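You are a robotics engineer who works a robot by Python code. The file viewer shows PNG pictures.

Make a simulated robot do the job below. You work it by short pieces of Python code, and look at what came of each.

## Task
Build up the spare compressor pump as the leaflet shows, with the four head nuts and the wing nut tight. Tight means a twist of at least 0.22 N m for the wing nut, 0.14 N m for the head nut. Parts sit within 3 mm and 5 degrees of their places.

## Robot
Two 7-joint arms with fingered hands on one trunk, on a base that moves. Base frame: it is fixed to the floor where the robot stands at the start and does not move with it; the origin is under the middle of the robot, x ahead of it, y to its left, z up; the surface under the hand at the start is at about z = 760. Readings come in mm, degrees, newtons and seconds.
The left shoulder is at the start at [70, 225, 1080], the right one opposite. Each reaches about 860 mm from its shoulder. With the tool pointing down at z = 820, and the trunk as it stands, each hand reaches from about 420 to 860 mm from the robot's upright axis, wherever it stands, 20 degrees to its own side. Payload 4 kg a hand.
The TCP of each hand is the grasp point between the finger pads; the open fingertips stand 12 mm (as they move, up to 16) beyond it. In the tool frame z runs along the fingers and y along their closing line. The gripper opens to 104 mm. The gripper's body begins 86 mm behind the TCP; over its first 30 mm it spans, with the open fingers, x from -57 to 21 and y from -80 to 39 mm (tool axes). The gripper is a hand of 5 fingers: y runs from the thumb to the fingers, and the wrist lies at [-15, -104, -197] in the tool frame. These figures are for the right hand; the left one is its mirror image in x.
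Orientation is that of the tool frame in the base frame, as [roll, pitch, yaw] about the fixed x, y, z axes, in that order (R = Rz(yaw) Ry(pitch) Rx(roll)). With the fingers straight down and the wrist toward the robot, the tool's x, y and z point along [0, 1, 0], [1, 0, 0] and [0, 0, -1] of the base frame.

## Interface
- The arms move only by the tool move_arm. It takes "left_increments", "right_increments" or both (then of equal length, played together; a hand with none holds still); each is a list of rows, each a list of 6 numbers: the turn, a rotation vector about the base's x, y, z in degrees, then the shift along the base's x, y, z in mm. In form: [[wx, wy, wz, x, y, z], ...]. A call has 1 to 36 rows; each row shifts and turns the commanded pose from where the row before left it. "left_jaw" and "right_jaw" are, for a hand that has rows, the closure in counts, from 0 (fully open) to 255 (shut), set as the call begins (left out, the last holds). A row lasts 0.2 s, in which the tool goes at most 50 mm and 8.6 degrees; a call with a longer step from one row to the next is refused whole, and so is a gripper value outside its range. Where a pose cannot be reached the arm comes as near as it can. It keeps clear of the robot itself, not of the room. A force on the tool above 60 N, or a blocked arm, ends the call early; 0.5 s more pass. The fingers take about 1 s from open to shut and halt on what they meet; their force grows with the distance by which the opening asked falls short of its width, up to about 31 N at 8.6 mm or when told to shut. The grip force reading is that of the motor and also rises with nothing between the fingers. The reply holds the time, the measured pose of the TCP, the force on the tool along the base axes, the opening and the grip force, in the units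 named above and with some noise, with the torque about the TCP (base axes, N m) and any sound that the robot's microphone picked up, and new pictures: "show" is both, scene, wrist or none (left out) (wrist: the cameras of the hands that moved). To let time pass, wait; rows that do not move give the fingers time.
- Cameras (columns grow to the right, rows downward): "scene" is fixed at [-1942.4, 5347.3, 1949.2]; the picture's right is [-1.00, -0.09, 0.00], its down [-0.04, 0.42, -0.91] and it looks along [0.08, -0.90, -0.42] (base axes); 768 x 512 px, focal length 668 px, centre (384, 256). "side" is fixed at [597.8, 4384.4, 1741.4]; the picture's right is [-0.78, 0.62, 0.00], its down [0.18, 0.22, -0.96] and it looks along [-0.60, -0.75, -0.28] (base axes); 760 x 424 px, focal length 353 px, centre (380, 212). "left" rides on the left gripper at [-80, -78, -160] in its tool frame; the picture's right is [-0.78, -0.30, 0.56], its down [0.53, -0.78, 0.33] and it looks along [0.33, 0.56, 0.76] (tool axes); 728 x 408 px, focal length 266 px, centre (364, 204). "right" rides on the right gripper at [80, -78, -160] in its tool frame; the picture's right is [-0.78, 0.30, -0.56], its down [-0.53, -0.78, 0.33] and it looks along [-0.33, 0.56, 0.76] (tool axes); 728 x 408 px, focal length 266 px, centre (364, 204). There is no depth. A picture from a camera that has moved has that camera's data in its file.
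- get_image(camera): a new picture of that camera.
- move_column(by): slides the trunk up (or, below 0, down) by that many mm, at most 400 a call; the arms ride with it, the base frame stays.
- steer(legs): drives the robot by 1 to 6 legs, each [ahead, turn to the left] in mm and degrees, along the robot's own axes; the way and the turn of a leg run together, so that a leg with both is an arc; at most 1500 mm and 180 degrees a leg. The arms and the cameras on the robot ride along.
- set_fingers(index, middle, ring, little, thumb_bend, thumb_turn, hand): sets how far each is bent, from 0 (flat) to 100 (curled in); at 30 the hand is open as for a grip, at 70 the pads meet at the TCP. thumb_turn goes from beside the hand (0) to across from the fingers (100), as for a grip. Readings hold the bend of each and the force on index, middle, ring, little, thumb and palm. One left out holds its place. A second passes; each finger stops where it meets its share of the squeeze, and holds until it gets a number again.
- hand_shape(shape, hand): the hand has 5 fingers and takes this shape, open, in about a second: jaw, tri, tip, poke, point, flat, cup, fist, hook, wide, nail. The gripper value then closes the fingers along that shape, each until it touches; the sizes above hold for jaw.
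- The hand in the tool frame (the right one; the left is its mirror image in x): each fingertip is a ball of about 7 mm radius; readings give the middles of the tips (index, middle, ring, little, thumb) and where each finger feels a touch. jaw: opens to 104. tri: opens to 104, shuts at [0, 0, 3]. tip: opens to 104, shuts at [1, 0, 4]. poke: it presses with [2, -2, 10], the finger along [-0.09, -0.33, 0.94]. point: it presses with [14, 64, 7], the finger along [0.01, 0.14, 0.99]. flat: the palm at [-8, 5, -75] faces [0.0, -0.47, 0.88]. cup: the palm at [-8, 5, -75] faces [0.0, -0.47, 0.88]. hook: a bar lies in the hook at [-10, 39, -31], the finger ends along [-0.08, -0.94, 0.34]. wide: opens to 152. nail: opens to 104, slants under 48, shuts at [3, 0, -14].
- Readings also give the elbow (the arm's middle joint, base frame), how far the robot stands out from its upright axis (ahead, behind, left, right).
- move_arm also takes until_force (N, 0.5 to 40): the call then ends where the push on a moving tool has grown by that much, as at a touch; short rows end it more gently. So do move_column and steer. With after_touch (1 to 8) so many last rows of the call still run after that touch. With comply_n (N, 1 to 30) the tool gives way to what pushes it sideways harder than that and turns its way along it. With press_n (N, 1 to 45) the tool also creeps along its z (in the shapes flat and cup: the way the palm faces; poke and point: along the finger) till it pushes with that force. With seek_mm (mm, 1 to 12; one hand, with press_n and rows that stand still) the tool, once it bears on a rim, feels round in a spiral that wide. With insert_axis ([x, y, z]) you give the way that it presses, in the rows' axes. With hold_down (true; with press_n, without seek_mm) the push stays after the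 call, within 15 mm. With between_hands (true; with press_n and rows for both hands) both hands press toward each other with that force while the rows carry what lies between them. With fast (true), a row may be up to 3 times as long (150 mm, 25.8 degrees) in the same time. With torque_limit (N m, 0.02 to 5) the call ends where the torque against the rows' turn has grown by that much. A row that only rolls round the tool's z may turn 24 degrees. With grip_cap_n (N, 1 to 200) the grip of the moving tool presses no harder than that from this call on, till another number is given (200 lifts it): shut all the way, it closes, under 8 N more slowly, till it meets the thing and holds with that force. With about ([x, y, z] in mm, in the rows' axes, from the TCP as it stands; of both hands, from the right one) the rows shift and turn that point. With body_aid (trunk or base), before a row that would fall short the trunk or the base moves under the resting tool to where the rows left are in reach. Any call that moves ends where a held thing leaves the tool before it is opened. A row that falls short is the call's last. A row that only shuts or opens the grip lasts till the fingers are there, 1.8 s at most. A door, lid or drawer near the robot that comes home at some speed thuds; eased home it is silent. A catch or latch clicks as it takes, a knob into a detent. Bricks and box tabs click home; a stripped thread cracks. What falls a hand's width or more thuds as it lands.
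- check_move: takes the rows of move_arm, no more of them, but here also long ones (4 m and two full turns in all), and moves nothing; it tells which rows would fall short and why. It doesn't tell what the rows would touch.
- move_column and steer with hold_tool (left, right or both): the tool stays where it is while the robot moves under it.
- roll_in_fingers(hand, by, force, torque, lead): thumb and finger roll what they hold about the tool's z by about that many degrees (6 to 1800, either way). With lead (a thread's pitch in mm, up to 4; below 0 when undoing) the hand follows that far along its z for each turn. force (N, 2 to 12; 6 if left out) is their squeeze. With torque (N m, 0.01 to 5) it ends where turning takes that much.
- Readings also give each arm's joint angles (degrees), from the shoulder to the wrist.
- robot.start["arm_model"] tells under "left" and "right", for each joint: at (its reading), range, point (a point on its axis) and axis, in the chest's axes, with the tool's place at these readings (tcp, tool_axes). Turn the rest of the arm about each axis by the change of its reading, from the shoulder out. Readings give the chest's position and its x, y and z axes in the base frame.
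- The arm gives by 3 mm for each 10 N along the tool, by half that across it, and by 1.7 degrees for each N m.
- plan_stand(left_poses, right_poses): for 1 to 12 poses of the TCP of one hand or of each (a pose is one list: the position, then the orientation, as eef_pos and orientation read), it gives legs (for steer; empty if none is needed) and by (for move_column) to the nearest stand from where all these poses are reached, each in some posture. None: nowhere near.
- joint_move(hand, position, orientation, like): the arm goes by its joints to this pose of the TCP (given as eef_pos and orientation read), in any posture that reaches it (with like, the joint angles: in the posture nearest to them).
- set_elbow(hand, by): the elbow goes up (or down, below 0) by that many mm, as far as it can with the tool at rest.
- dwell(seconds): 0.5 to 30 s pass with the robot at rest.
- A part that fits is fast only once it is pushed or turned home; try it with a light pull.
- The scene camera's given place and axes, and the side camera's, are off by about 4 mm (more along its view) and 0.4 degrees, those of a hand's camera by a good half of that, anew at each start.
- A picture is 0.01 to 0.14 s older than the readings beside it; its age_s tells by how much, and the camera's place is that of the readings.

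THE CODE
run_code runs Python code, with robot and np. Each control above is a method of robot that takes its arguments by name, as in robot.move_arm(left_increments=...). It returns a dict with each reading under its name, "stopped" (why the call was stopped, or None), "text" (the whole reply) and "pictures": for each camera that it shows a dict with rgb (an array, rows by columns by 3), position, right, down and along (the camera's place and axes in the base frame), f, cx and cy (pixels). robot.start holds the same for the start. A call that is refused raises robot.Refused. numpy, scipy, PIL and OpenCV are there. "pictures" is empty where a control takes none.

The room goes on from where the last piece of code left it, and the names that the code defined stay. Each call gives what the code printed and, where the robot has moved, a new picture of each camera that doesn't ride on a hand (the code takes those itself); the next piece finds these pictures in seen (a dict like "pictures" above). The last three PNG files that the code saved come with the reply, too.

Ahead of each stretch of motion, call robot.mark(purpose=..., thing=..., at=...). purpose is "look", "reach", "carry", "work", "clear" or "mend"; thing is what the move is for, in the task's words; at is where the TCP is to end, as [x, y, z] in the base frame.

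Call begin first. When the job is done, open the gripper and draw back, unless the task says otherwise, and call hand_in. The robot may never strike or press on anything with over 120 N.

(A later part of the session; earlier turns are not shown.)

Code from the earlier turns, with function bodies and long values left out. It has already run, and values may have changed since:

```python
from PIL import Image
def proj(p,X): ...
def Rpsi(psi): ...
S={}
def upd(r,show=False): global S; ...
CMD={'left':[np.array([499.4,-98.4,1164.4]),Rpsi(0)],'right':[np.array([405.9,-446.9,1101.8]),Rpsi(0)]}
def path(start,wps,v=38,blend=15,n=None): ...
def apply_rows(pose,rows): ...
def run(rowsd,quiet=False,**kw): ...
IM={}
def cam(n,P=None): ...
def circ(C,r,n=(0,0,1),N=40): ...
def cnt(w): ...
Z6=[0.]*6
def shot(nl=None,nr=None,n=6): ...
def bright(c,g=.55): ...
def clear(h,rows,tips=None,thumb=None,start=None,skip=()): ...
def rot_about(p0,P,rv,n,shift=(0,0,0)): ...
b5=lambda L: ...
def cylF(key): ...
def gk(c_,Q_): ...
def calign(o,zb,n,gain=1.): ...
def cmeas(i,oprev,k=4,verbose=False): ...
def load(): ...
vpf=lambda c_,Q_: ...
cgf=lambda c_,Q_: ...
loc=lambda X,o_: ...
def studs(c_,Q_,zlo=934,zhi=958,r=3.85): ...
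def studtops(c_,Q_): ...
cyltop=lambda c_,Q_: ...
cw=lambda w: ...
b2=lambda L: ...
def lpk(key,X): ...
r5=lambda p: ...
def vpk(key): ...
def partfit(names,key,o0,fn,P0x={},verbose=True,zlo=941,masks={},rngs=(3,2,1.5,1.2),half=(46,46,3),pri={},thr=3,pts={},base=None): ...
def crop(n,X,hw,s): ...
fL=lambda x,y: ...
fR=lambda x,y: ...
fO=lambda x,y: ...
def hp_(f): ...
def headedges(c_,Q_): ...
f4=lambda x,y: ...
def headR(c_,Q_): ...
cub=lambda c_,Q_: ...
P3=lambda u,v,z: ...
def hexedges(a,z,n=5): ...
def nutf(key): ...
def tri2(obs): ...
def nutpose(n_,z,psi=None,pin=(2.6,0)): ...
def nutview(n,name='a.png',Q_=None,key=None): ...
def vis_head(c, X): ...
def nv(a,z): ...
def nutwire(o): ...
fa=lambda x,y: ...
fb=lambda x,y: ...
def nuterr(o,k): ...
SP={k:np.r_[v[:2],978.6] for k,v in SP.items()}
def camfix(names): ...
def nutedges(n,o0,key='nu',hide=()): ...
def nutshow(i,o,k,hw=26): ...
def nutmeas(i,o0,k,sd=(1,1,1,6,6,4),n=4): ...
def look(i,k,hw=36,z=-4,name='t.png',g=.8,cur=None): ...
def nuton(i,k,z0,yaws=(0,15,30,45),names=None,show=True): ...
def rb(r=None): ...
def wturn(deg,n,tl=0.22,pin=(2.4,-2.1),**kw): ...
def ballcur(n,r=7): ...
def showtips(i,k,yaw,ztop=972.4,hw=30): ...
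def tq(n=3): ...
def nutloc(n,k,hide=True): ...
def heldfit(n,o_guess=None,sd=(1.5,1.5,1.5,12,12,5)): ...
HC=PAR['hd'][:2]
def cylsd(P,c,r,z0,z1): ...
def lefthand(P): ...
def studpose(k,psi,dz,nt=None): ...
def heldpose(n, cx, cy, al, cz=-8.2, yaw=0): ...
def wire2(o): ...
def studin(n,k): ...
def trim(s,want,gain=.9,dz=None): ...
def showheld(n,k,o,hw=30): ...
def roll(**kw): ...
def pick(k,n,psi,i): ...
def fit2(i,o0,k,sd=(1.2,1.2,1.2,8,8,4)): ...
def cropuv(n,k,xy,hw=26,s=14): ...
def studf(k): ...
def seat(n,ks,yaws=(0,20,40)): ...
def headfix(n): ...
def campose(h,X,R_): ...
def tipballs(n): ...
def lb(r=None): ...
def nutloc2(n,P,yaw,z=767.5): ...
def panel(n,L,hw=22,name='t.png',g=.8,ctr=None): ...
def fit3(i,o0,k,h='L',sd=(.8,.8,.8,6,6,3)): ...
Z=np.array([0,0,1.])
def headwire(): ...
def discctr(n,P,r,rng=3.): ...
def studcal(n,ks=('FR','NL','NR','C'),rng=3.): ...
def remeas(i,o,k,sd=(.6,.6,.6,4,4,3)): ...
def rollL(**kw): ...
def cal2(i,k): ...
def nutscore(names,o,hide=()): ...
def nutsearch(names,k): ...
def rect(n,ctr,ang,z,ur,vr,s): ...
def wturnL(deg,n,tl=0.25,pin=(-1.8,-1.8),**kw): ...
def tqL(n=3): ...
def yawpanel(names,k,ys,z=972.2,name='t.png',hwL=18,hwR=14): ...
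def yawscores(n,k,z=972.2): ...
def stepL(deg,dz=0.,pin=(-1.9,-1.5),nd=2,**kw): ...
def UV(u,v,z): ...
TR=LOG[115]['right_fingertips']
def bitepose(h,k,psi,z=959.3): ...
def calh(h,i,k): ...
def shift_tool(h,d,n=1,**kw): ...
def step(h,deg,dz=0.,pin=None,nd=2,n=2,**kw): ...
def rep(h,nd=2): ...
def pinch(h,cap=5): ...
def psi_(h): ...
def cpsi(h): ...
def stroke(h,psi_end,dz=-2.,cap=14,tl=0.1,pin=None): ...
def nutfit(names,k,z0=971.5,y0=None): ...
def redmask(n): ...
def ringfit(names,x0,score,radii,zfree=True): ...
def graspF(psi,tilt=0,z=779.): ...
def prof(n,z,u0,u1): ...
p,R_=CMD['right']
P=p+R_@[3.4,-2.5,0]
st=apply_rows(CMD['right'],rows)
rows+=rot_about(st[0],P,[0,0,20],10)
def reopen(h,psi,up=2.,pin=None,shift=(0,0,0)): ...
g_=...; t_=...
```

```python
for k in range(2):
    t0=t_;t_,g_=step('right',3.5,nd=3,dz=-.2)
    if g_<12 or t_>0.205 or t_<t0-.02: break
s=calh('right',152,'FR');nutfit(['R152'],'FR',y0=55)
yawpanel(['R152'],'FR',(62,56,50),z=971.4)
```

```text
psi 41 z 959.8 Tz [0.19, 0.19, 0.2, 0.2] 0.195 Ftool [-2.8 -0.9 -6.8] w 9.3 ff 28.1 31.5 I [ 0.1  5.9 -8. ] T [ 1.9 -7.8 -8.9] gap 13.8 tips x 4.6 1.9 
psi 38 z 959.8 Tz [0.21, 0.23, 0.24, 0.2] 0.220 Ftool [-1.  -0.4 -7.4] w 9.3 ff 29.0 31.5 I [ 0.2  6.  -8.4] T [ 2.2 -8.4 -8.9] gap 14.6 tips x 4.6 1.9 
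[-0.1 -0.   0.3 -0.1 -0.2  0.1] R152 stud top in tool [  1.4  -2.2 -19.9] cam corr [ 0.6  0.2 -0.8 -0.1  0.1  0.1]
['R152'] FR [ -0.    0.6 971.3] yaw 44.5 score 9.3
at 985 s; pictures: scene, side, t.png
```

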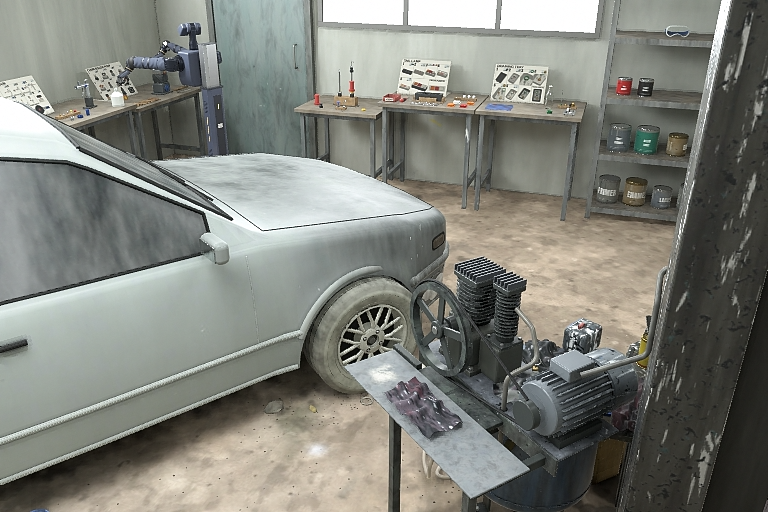

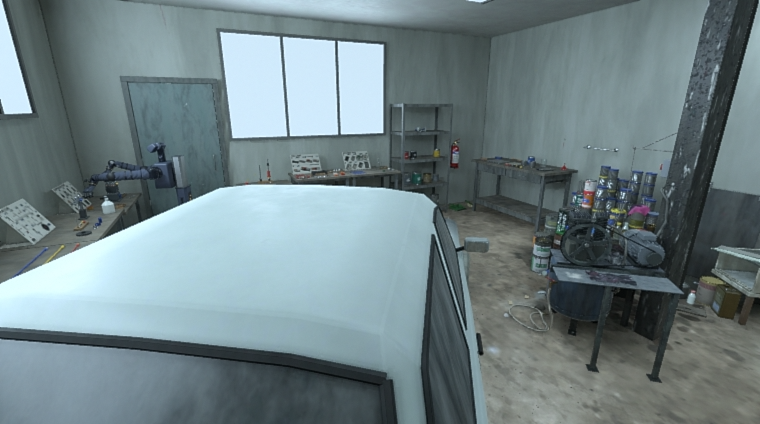

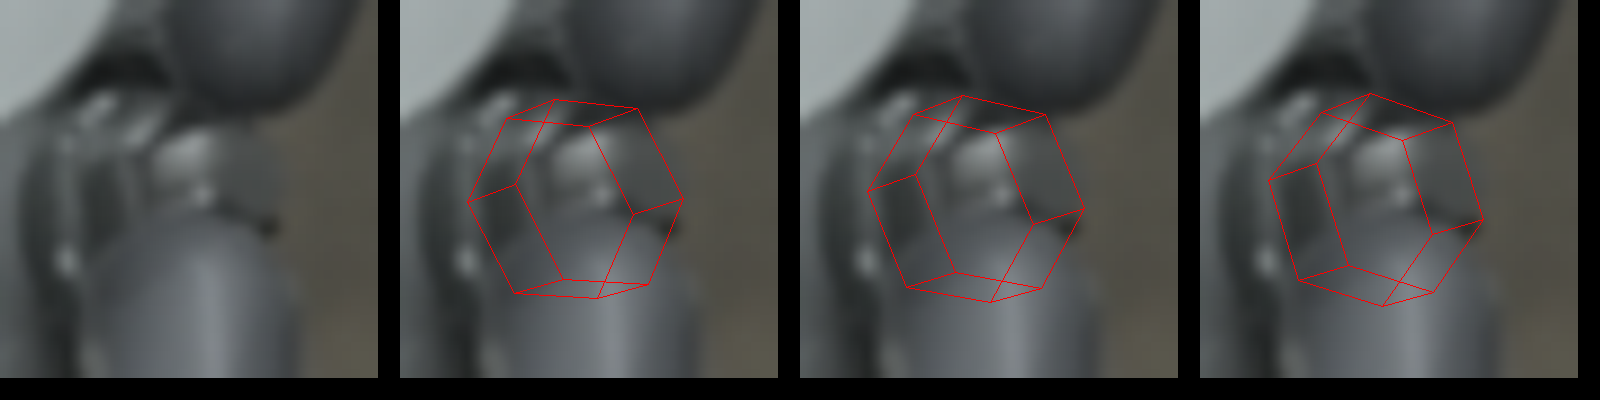

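```python
for n in('L131','L132','L134','R142','R143','R145','R147','R149','R152'):
    for k in('FL','NL','NR'):
        if n[0]=='L' and k=='NL': continue
        yawscores(n,k,971.5) if k=='FL' else None
for k in('NL','NR'): nutfit(['R142','R143','R147','R149','R152'],k)
nutfit(['R142','R143','R147','R149','R152'],'FL');nutfit(['L131','L132','L134'],'FL')
yawpanel(['L131','R143','R149','R150'],'FL',(2,-4,-10),z=971.5)
```

```text
L131 FL best 54 [27.5, 26.4, 26.1, 25.6, 25.3, 25.3, 24.8, 25.9, 25.6, 25.7, 26.1, 26.6, 26.5, 26.3, 25.5, 26.2, 26.6, 27.1, 27.7, 27.4]
L132 FL best 48 [29.2, 28.8, 28.8, 28.2, 27.9, 27.9, 28.2, 28.1, 28.5, 27.8, 27.6, 28.3, 29.1, 28.9, 28.6, 29.6, 29.8, 29.2, 29.2, 29.0]
L134 FL best 3 [28.6, 29.4, 28.3, 27.9, 27.7, 27.6, 26.9, 27.1, 27.5, 27.7, 28.2, 28.7, 27.7, 28.7, 28.4, 28.8, 29.2, 29.1, 28.7, 28.9]
R142 FL best 3 [20.7, 21.0, 20.8, 19.7, 19.2, 19.2, 18.6, 18.1, 17.7, 17.6, 16.9, 17.5, 17.6, 17.5, 17.5, 18.4, 19.7, 20.6, 20.8, 20.5]
R143 FL best 57 [19.9, 20.0, 19.6, 18.3, 18.3, 18.2, 17.6, 16.5, 16.5, 16.4, 15.8, 15.3, 15.4, 16.1, 17.2, 18.2, 18.5, 19.4, 20.5, 20.7]
R145 FL best 42 [22.6, 22.2, 23.3, 24.0, 23.4, 22.5, 22.3, 20.9, 21.2, 21.8, 22.7, 23.4, 23.4, 24.1, 24.2, 23.7, 23.5, 23.4, 22.6, 22.3]
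R147 FL best 3 [19.2, 19.5, 18.1, 18.1, 18.3, 18.2, 17.3, 17.0, 16.8, 16.4, 16.0, 16.3, 16.2, 16.4, 16.6, 17.3, 19.3, 19.4, 19.1, 19.0]
R149 FL best 9 [18.0, 17.9, 17.6, 18.3, 18.0, 17.4, 16.9, 16.3, 15.8, 15.3, 14.2, 14.2, 14.2, 14.4, 14.5, 14.7, 15.1, 15.6, 16.3, 17.2]
R152 FL best 15 [23.9, 24.5, 24.0, 23.1, 23.3, 24.5, 24.2, 22.3, 21.0, 21.0, 20.4, 19.6, 17.9, 18.2, 19.4, 19.9, 21.6, 23.2, 24.0, 23.0]
['R142', 'R143', 'R147', 'R149', 'R152'] NL [ -0.1  -0.2 971.2] yaw 57.9 score 21.5
['R142', 'R143', 'R147', 'R149', 'R152'] NR [ -0.1  -0.1 971.6] yaw 25.9 score 18.3
['R142', 'R143', 'R147', 'R149', 'R152'] FL [  0.2   0.1 971.4] yaw 60.4 score 20.6
['L131', 'L132', 'L134'] FL [  0.    0.2 971.8] yaw 50.8 score 29.1
at 985 s; pictures: t.png
```

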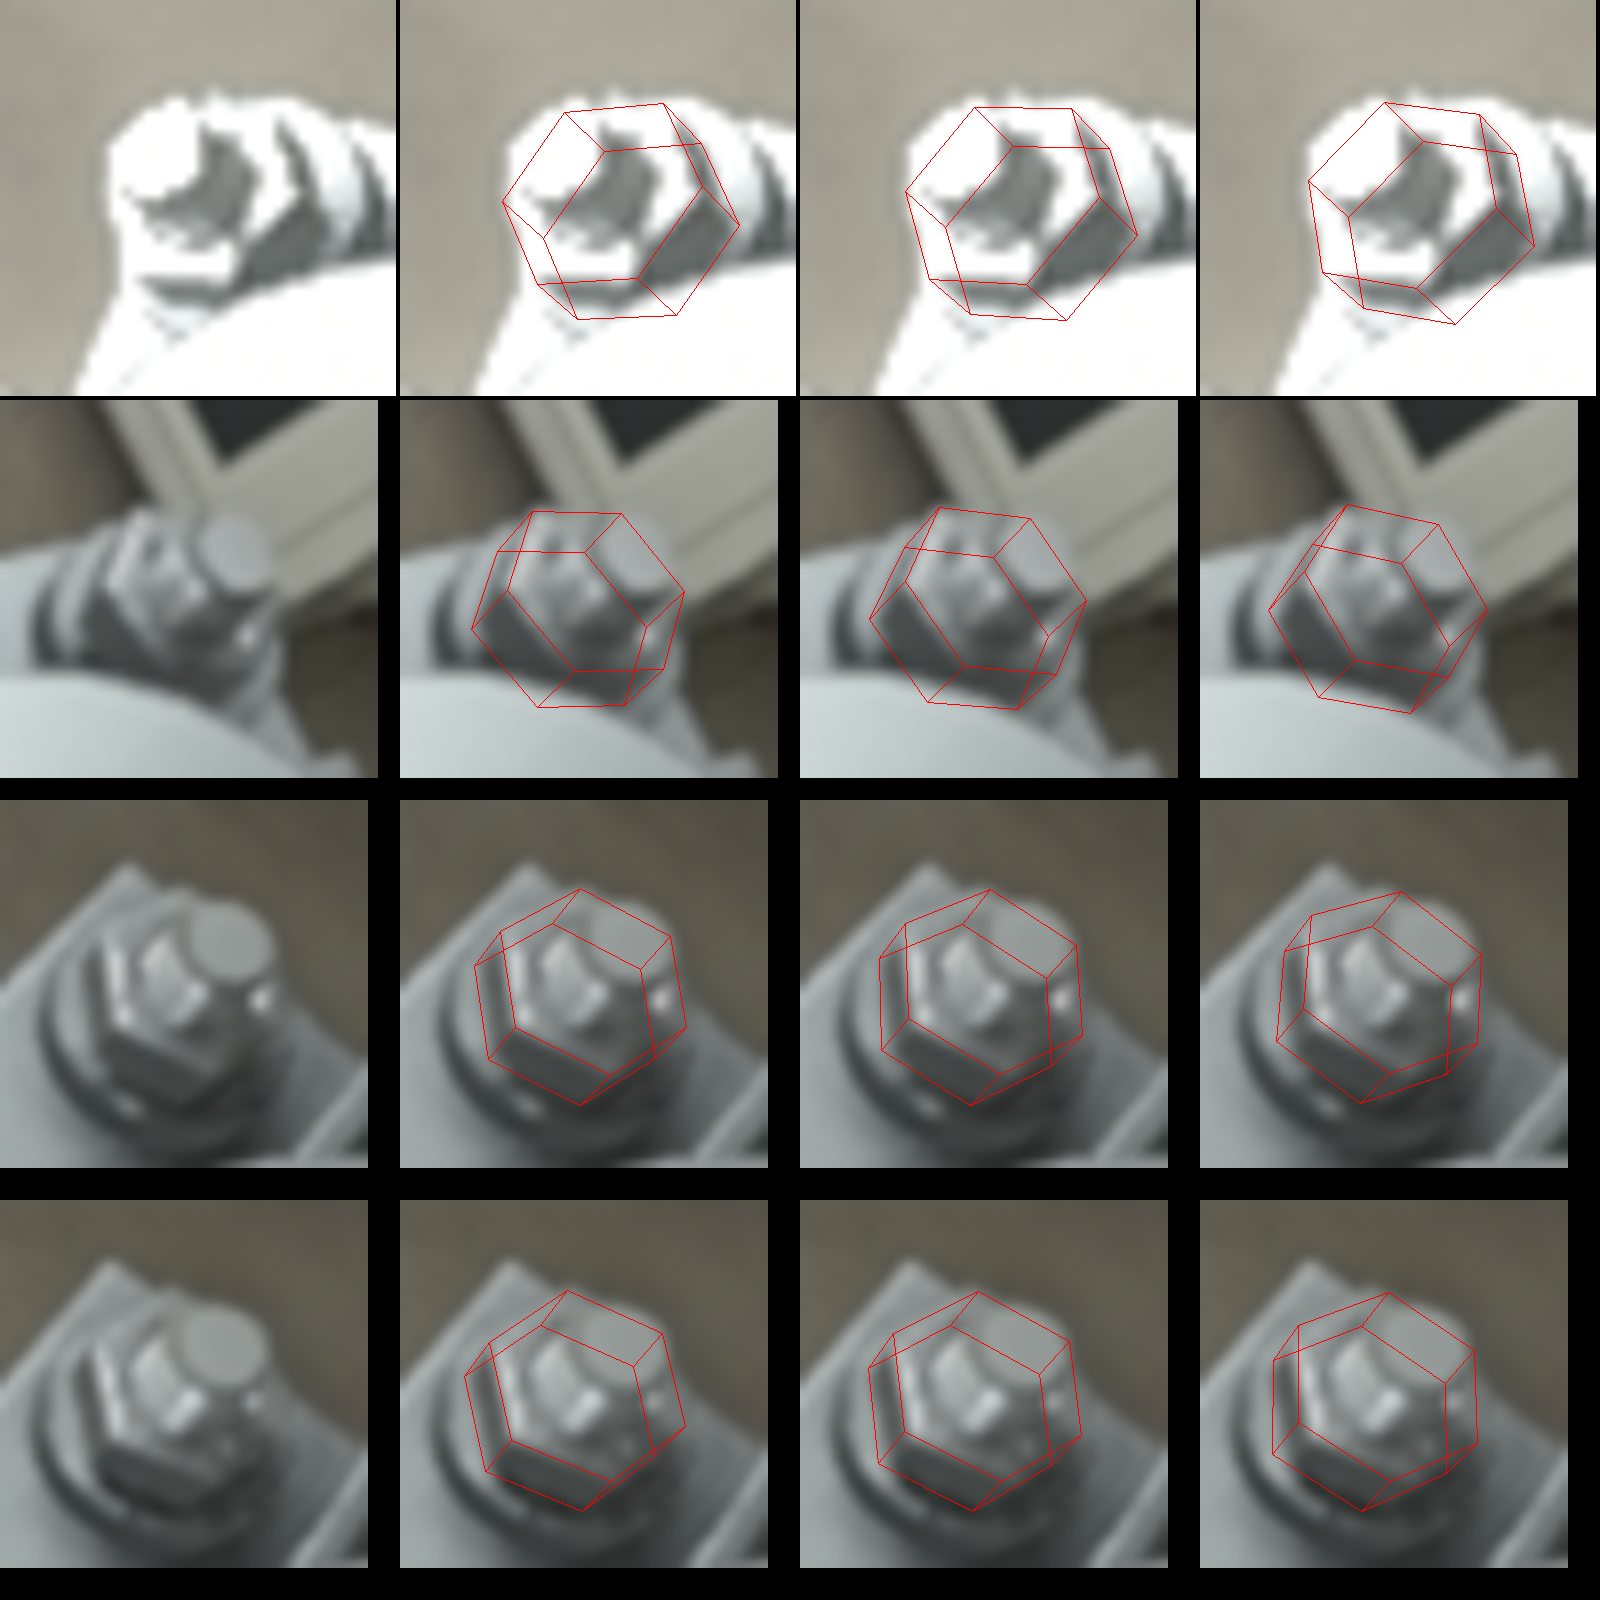

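```python
bNR=bitepose('right','NR',-37,z=974)
p0,R0=CMD['right'];print(np.round(p0,1))
rr=[[0,0,0,0,0,2.],[0,0,0,0,0,3.],[0,0,0,0,0,8.]];st=apply_rows(CMD['right'],rr)
wr=[(p0+[0,-2,33],Rpsi(33)),(UV(0,-47,990),Rpsi(0)),(bNR[0]+[0,-2,14],Rpsi(-33)),(bNR[0],bNR[1])]
rr=rr+path(st,wr,v=36,blend=8);print(len(rr))
TRo=[[2.8,15.3,-12.6]]+S['right_fingertips'][1:4]+[[2.4,-16,-15]]
clear('right',rr[4:],tips=TRo,start=apply_rows(CMD['right'],rr[:4]),skip=('lefthand',))
end=apply_rows(CMD['right'],rr);ex=[[0,0,0,0,0,-15.]]+rot_about(end[0],end[0]+end[1]@[2.4,-1.7,0],[0,0,-55],11)
print(len(rr)+1,robot.check_move(right_increments=rr+ex)['text'].split('\n')[0])
```

```text
[ 570.6 -451.7  955.7]
17
right {'studs': (5, 12, [2, -16, -15]), 'cyl': (48, 12, [2, -16, -15]), 'head': (6, 12, [3, 15, -13]), 'cstud': (27, 12, [0, 22, -80]), 'disc': (5, 12, [3, 15, -13])}
18 every row is in reach
at 985 s; pictures: scene, side
```

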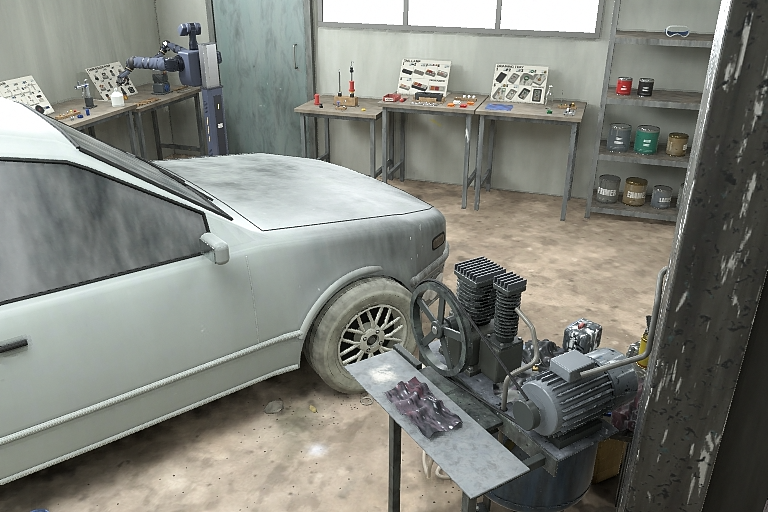

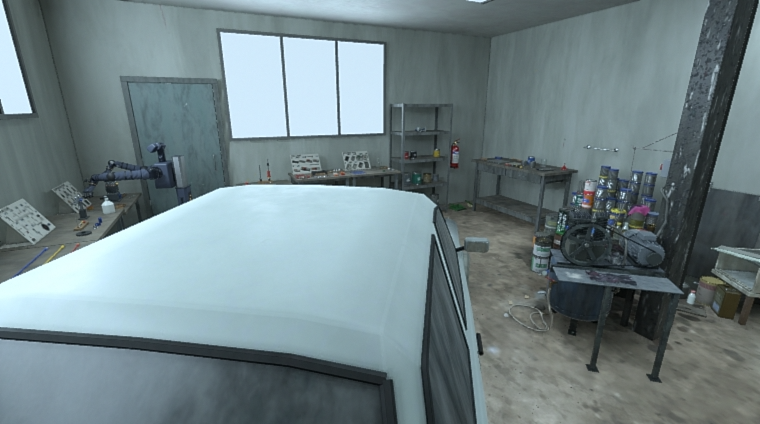

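```python
robot.mark(purpose='reach',thing='head nut 3',at=[float(x) for x in bNR[0]])
run({'right':rr},right_jaw=cnt(15.5),grip_cap_n=200,quiet=True);rep('right',0)
s=calh('right',153,'NR');nutfit(['R153'],'NR',y0=23)
for k in('FL','NL','FR'): nutfit(['R153'],k)
yawpanel(['R153'],'NR',(29,23,17),z=971.6)
Image.fromarray(bright(cam('R153'),.8)['rgb']).resize((1456,816),Image.BICUBIC).save('b.png')
```

```text
>> right joints allow a turn about the tool's z of: [110.0, -130.0]
psi -37 z 973.7 Tz [0.0] 0.000 Ftool [ 0.3 -1.   0.3] w 15.7 ff 0.0 0.1 I [0. 0. 0.] T [0. 0. 0.] gap 0.0 tips x 2.4 1.6 
[-2.8  2.2  1.2 -0.  -0.1 -0.4] R153 stud top in tool [ 0.6 -4.5 -7.2] cam corr [ 0.9 -1.9 -2.5  0.1  0.1  0. ]
['R153'] NR [  0.6   0.1 970.4] yaw 23.1 score 14.6
['R153'] FL [  0.   -0.3 971.9] yaw 5.5 score 18.2
['R153'] NL [  0.7  -0.6 971.8] yaw 0.1 score 19.3
['R153'] FR [  0.2  -0.  971.5] yaw -10.6 score 13.2
at 989 s; pictures: scene, side, t.png, b.png
```

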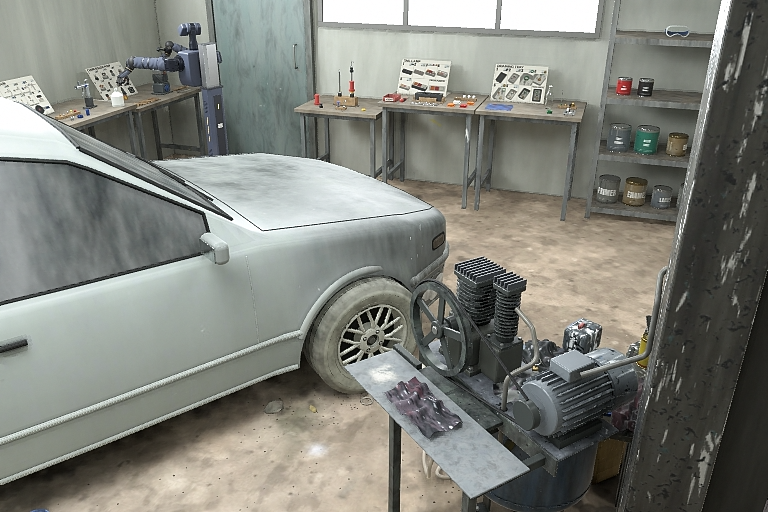

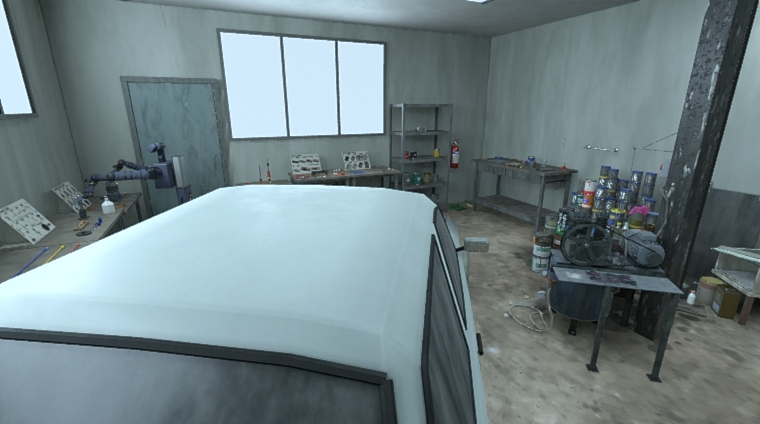

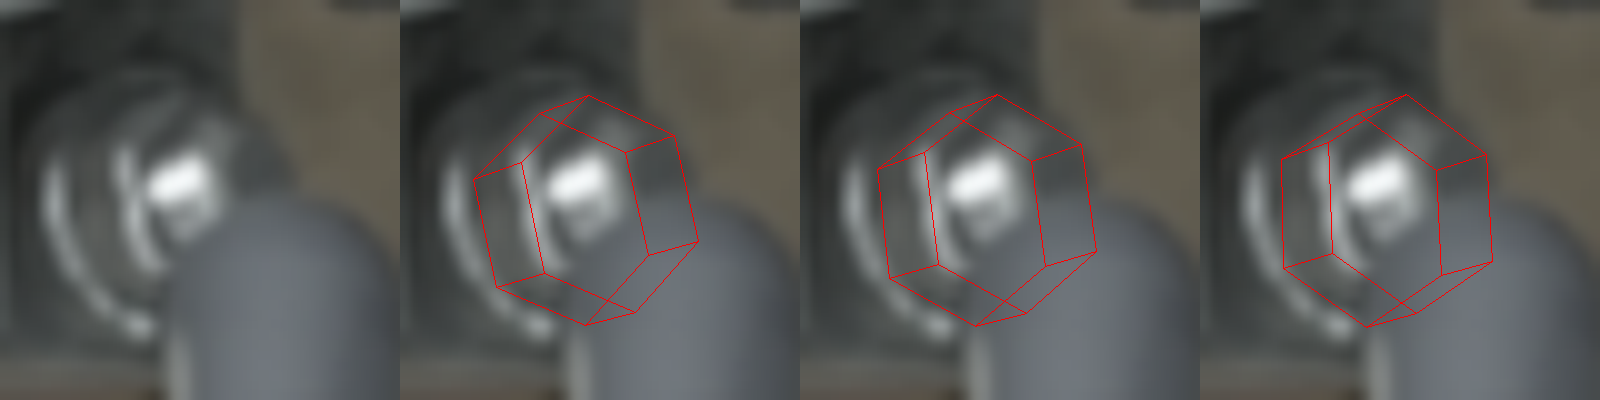

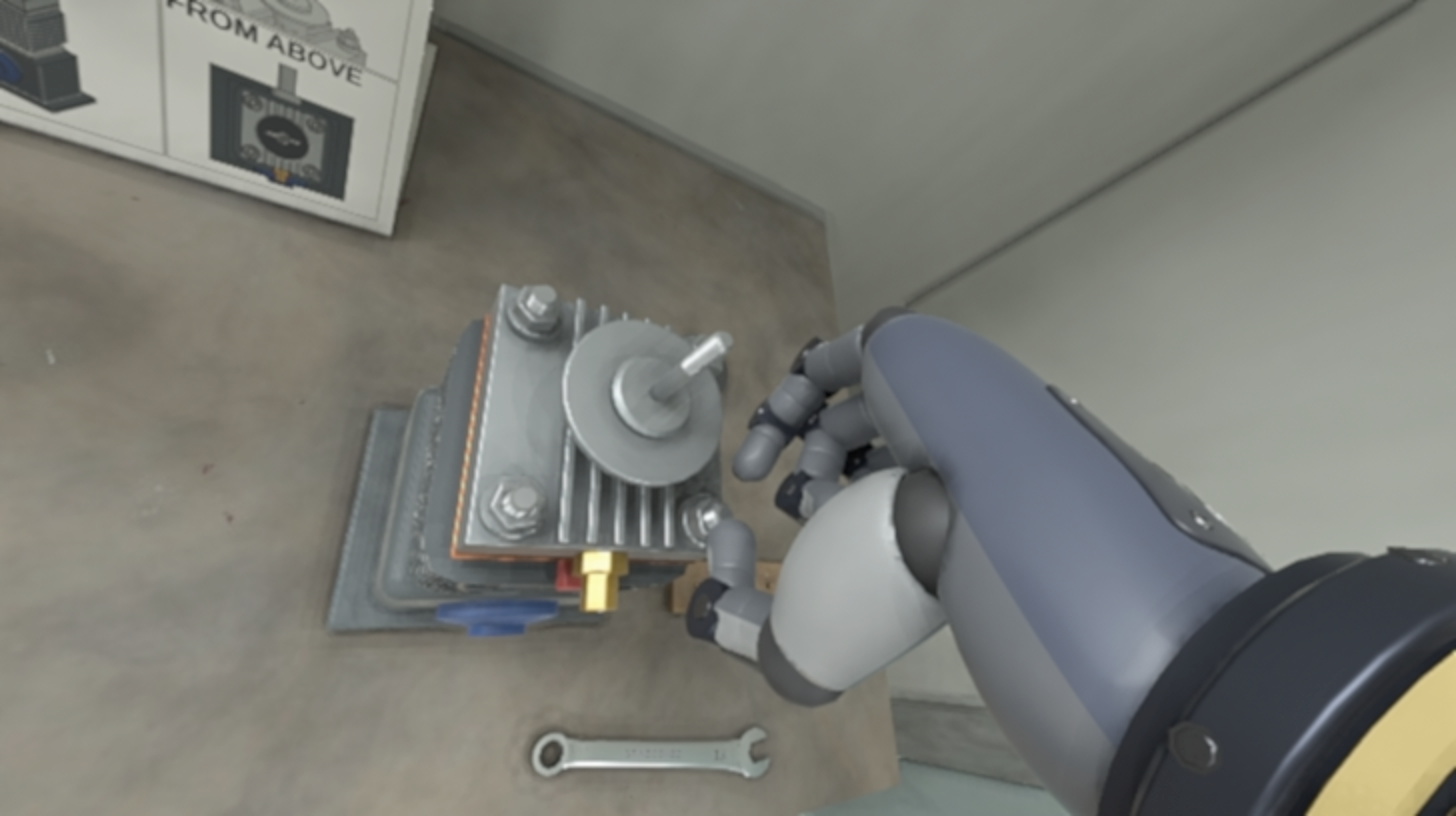

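```python
def calh(h,i,k,ks=None):
    n=('L' if h=='left' else 'R')+str(i)
    if n not in IM: shot(**{'nl' if h=='left' else 'nr':n},n=8)
    IM[n]['d']=np.array([0,-1.,0,0,0,0]);c=cam(n)
    if ks is None:
        A,B=proj(c,np.r_[HC,989]),proj(c,np.r_[HC,1031])
        def hid(q):
            U=proj(c,SP[q]);t=np.clip((U-A)@(B-A)/((B-A)@(B-A)),0,1);return np.linalg.norm(U-A-t*(B-A))<13 or U[1]<12
        ks=[q for q in SP if q!=k and not hid(q)]
    import io,contextlib
    with contextlib.redirect_stdout(io.StringIO()) as f_: studcal(n,ks=ks,rng=4)
    print(ks,f_.getvalue().split('res')[-1].strip(),end=' ');return studin(n,k)
s=calh('right',153,'NR');nutfit(['R153'],'NR',y0=23);nutfit(['R153'],'FL',y0=0)
d=CMD['right'][1]@(s-[2.3,-1.9,-19.8]);print(np.round(d,1))
run({'right':[[0,0,-1,d[0]*.8,d[1]*.8,d[2]*.25],[0,0,0,d[0]*.2,d[1]*.2,d[2]*.45],[0,0,0,0,0,d[2]*.3]]},quiet=True);rep('right',0)
s=calh('right',154,'NR');nutfit(['R154'],'NR',y0=23)
yawpanel(['R154'],'NR',(29,23,17),z=971.6)
```

```text
['NL', 'FL'] [ 0.4 -0.2 -0.8  0.2] R153 stud top in tool [ 0.8 -4.3 -5.7] cam corr [ 0.6 -1.9 -1.1 -0.   0.1  0.1]
['R153'] NR [  0.5   0.1 971.4] yaw 15.9 score 15.0
['R153'] FL [  0.1  -0.5 972.2] yaw 5.9 score 17.5
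[ -2.8   0.2 -14.1]
  >> right joints allow a turn about the tool's z of: [110.0, -140.0]
psi -38 z 959.3 Tz [-0.01] -0.010 Ftool [-0.4  0.5  0.4] w 15.7 ff 0.0 0.1 I [0. 0. 0.] T [0. 0. 0.] gap 0.0 tips x 2.4 1.6 
['NL', 'FL'] [-0.2  0.1  0.2 -0.2] R154 stud top in tool [  1.6  -0.9 -18.4] cam corr [ 0.3 -0.4  0.9  0.  -0.  -0. ]
['R154'] NR [ -0.1  -0.1 971.6] yaw 22.3 score 17.3
at 990 s; pictures: scene, side, t.png
```

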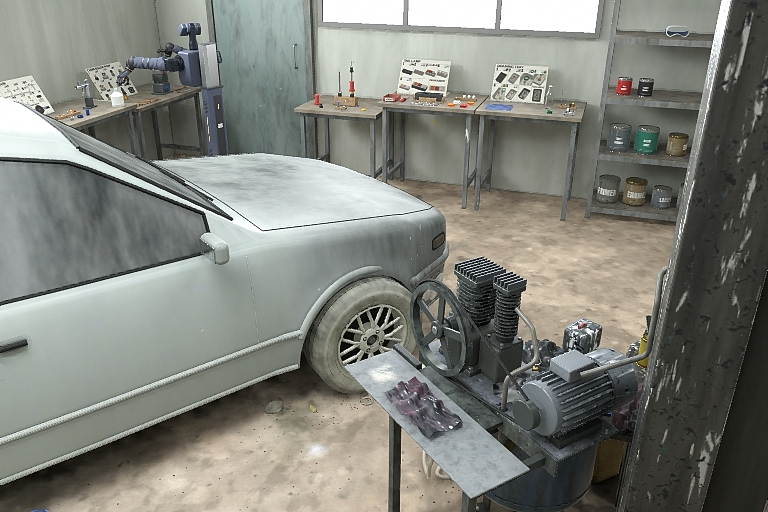

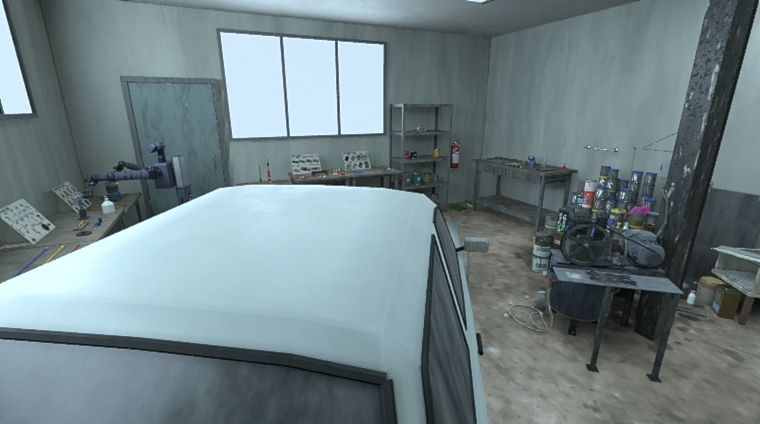

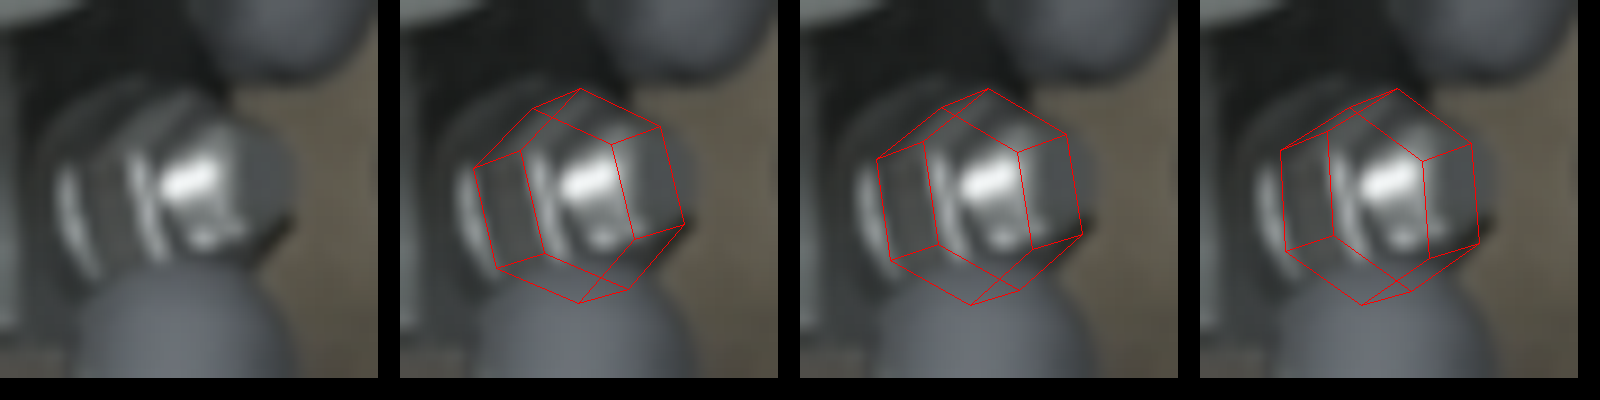

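```python
robot.mark(purpose='work',thing='head nut 3',at=[503.5,-436,959])
shift_tool('right',[-1.0,0.6,0.7],right_jaw=cnt(12))
t_,g_=pinch('right')
if g_>12: t_,g_=step('right',1,dz=-1.2,nd=0,grip_cap_n=18)
if g_>12: t_,g_=step('right',3,dz=-1.0,nd=1,grip_cap_n=29)
while g_>12 and t_<0.195 and cpsi('right')>-80:
    d=min(10 if t_<.03 else 5 if t_<.12 else 3.5,cpsi('right')+83)
    t_,g_=step('right',d,nd=1 if t_<.1 else 3,n=2 if d<7 else 3)
```

```text
>> right_touch: [[0.1, 5.7, -9.3], -, -, -, [3.2, -6.8, -11.9]] | right joints allow a turn about the tool's z of: [110.0, -140.0]
  >> left_mean force: [-0.06, -0.24, 0.1] | right_mean force: [-0.34, 0.22, 0.29] | right_touch: [[1.4, 5.8, -8.9], -, -, -, [3.3, -6.9, -11.9]] | right joints allow a turn about the tool's z of: [110.0, -140.0]
psi -38 z 959.0 Tz [0.02] 0.020 Ftool [-0.  -0.4 -0.3] w 10.6 ff 2.9 3.4 I [ 1.4  5.8 -8.9] T [  3.3  -6.9 -11.9] gap 12.8 tips x 3.0 2.2 
psi -40 z 961.9 Tz [-0.16] -0.160 Ftool [-2.5 -1.6 -6.3] w 7.1 ff 23.3 12.6 I [ 6.6  2.8 -8.5] T [ 5.4 -5.  -9.8] gap 7.9 tips x 9.7 2.8
at 993 s; pictures: scene, side
```

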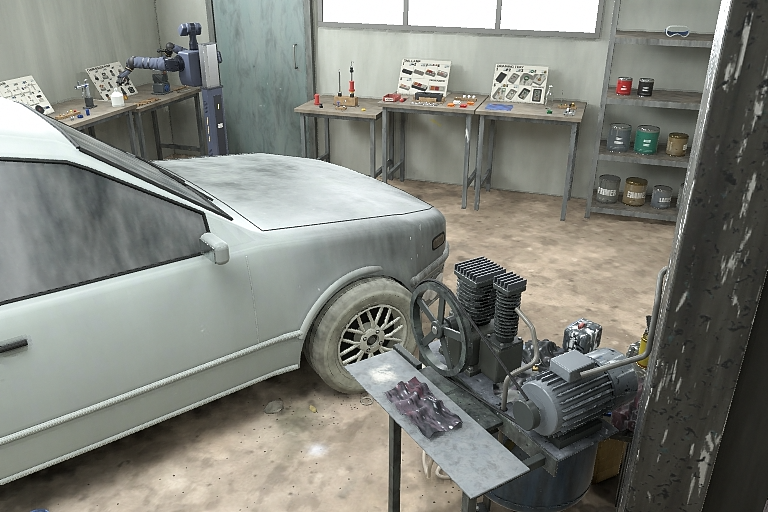

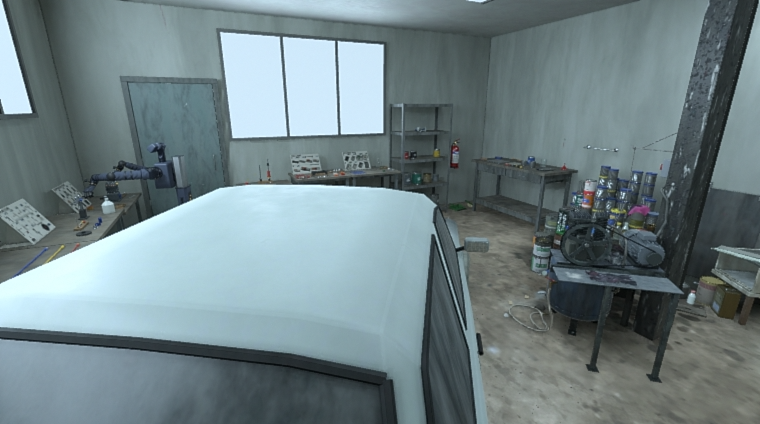

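```python
robot.mark(purpose='mend',thing='head nut 3',at=[503.5,-436,959])
rows=[[0,0,0,0,0,1.],[0,0,0,0,0,.6],Z6,Z6,Z6]
run({'right':rows},right_jaw=cnt(14),quiet=True);rep('right',1);print(S['right_fingertips'])
s=calh('right',155,'NR');nutfit(['R155'],'NR',y0=26)
yawpanel(['R154','R155'],'NR',(34,28,22),z=971.6)
```

```text
>> left_mean force: [-0.12, -0.02, -0.1] | right_mean force: [-0.54, -1.01, 3.32] | right_touch: [-, -, -, -, [-0.5, -8.1, -9.3]] | right joints allow a turn about the tool's z of: [110.0, -140.0]
psi -39 z 962.2 Tz [-0.01, -0.01] -0.010 Ftool [ 0.2  1.6 -4.6] w 13.6 ff 0.0 4.9 I [0. 0. 0.] T [0. 0. 0.] gap 0.0 tips x 4.6 2.7 
[[4.6, 14.5, -14.5], [-8.8, -4.1, -48.9], [-25.7, -7.4, -58.7], [-37.3, -7.1, -63.7], [2.7, -12.7, -16.6]]
['NL', 'FL'] [-0.1  0.1  0.1 -0.2] R155 stud top in tool [  2.1  -1.8 -15.2] cam corr [ 0.6 -0.9  1.9  0.  -0.  -0. ]
['R155'] NR [  0.2  -0.2 971.7] yaw 20.8 score 11.8
at 996 s; pictures: scene, side, t.png
```

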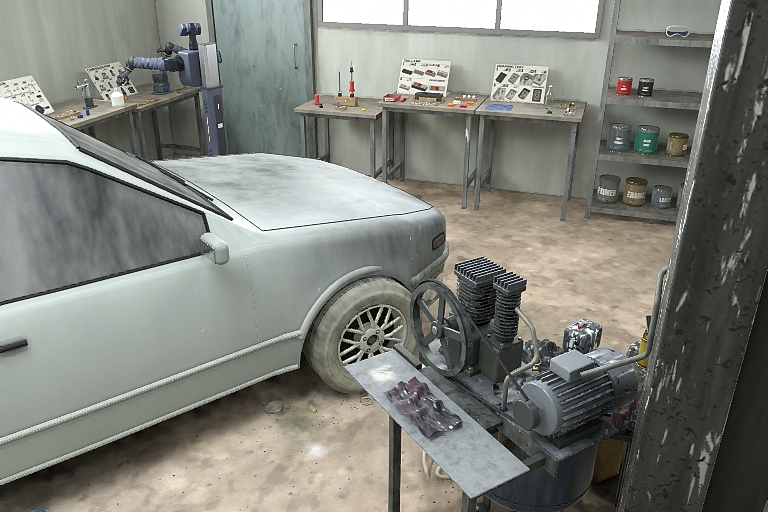

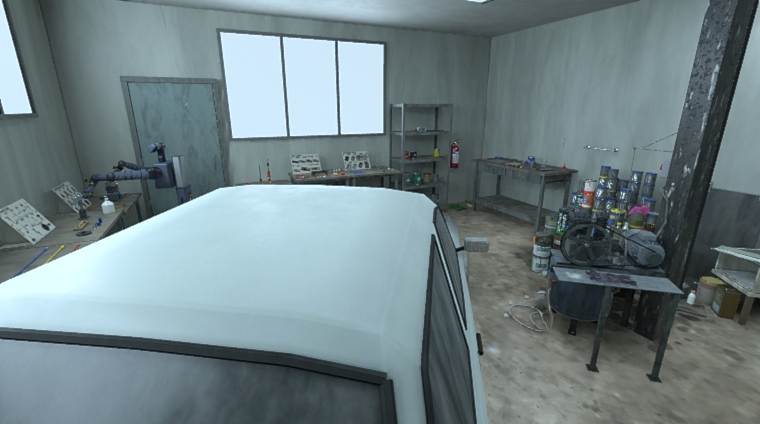

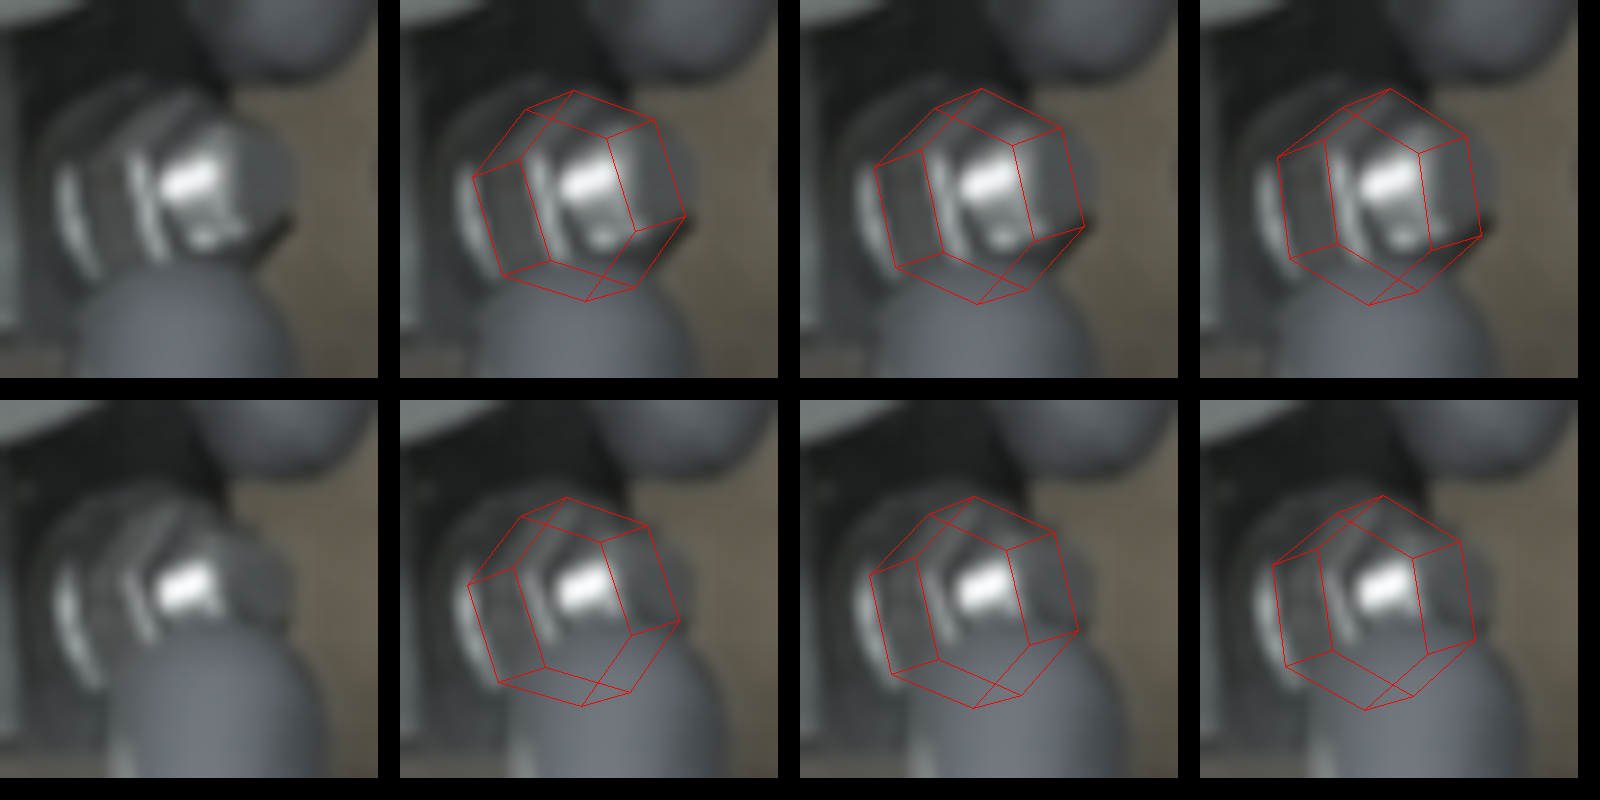

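```python
p,R_=CMD['right'];P=p+R_@[2.3,-1.7,0]
rows=[[0,0,0,0,0,4.],Z6]+rot_about(p,P,[0,0,3],2,shift=(0,0,-4.2))
run({'right':rows},right_jaw=cnt(17.5),quiet=True);rep('right',0);print(S['right_fingertips'])
s=calh('right',156,'NR');look(156,'NR',hw=26,z=-6,cur=[(circ(SP['NR'],3.1,Z),'cyan')])
```

```text
>> right joints allow a turn about the tool's z of: [110.0, -130.0]
psi -36 z 959.7 Tz [0.01] 0.010 Ftool [-0.2 -0.1 -0.4] w 17.4 ff 0.1 0.0 I [0. 0. 0.] T [0. 0. 0.] gap 0.0 tips x 2.7 3.6 
[[2.7, 15.7, -12.7], [-9.2, -4.0, -47.0], [-24.0, -7.3, -54.3], [-36.7, -8.2, -62.2], [3.6, -16.5, -14.6]]
['NL', 'FL'] [-0.3  0.   0.3 -0. ] R156 stud top in tool [  1.9  -2.2 -19.1] cam corr [-0.  -0.3 -0.  -0.  -0.  -0.1]
at 997 s; pictures: scene, side, t.png
```

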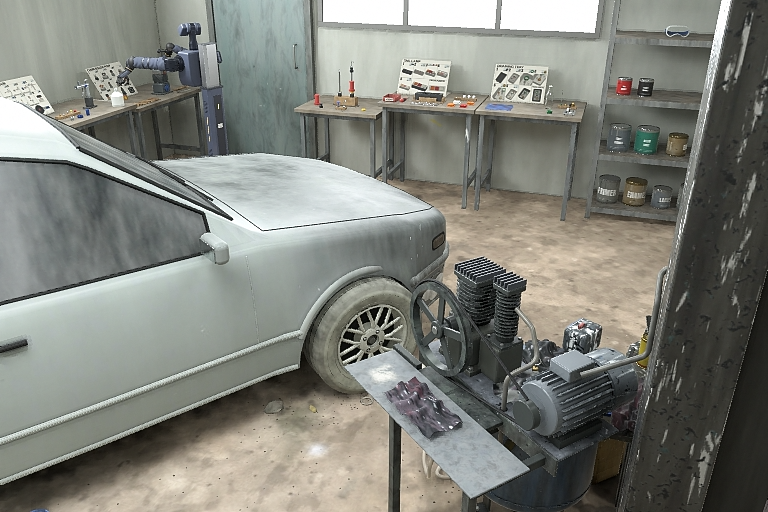

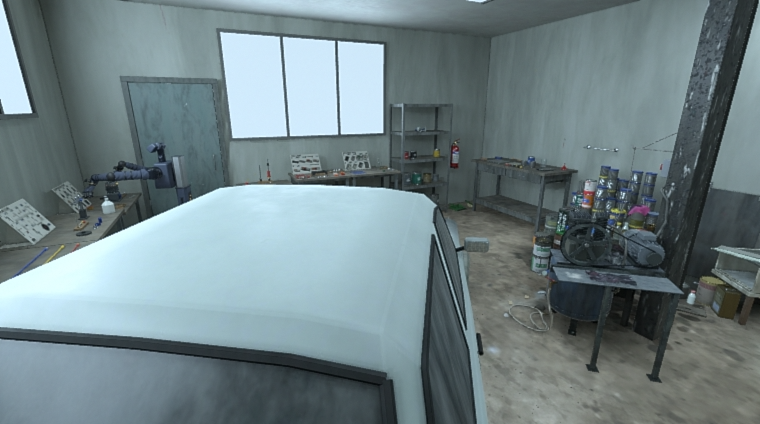

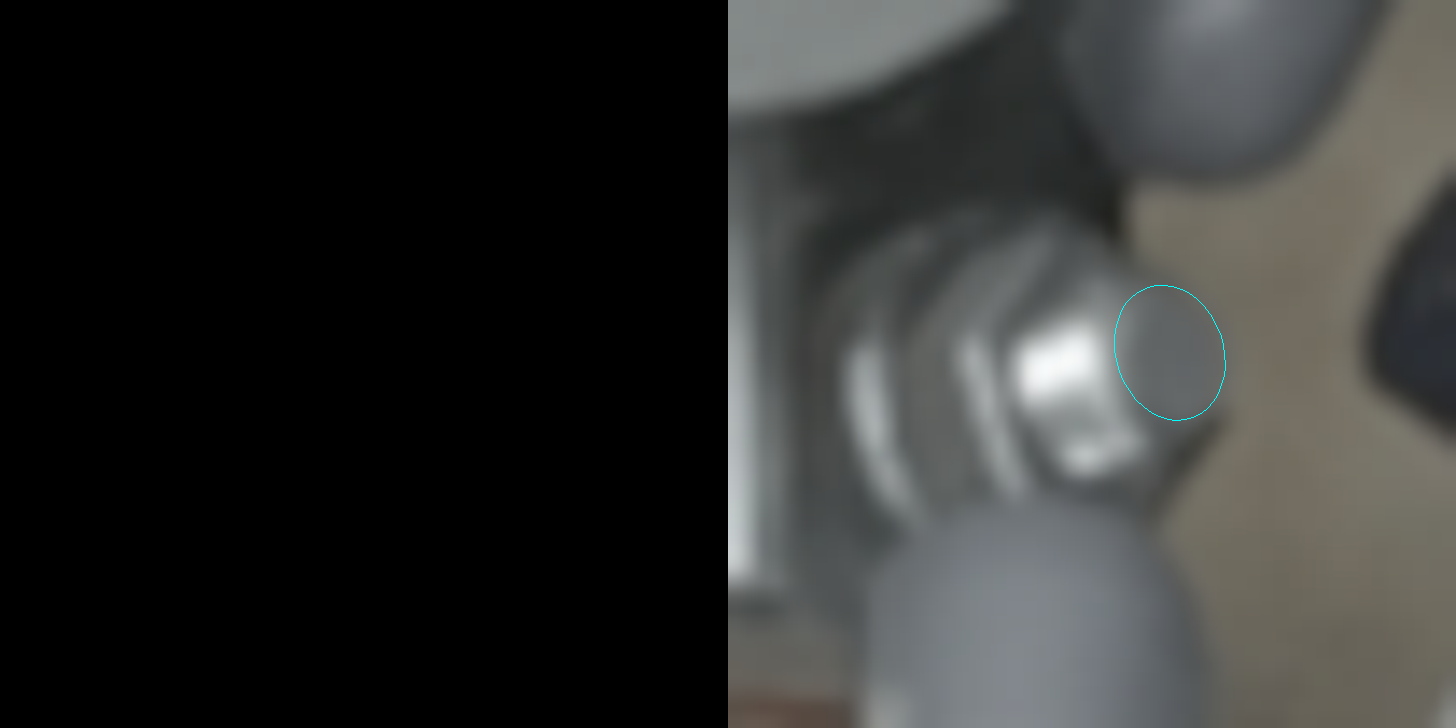

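```python
robot.mark(purpose='work',thing='head nut 3',at=[503.5,-436,959])
shift_tool('right',[-.3,-.3,.6])
t_,g_=pinch('right')
if g_>12: t_,g_=step('right',2,dz=-.6,nd=0,grip_cap_n=8)
if g_>12: t_,g_=step('right',4,dz=-.8,nd=0,grip_cap_n=14)
while g_>12 and t_<0.05 and cpsi('right')>-80:
    t_,g_=step('right',min(14,cpsi('right')+83),nd=1,n=3)
```

```text
>> right joints allow a turn about the tool's z of: [110.0, -130.0]
  >> left_mean force: [0.02, -0.1, 0.11] | right_mean force: [0.29, -0.77, 0.47] | right_touch: [[-0.3, 5.8, -7.3], -, -, -, [5.5, -8.6, -9.6]] | right joints allow a turn about the tool's z of: [110.0, -130.0]
psi -36 z 957.2 Tz [0.03] 0.030 Ftool [-0.5  0.7 -0.5] w 8.1 ff 4.3 3.1 I [-0.3  5.8 -7.3] T [ 5.5 -8.6 -9.6] gap 15.5 tips x 3.0 1.7 
psi -38 z 962.0 Tz [0.01] 0.010 Ftool [ 0.3  0.9 -7.5] w 6.8 ff 6.8 4.6 I [  1.4   2.4 -10. ] T [  3.   -5.4 -13.9] gap 8.0 tips x 4.0 3.7
at 1001 s; pictures: scene, side
```

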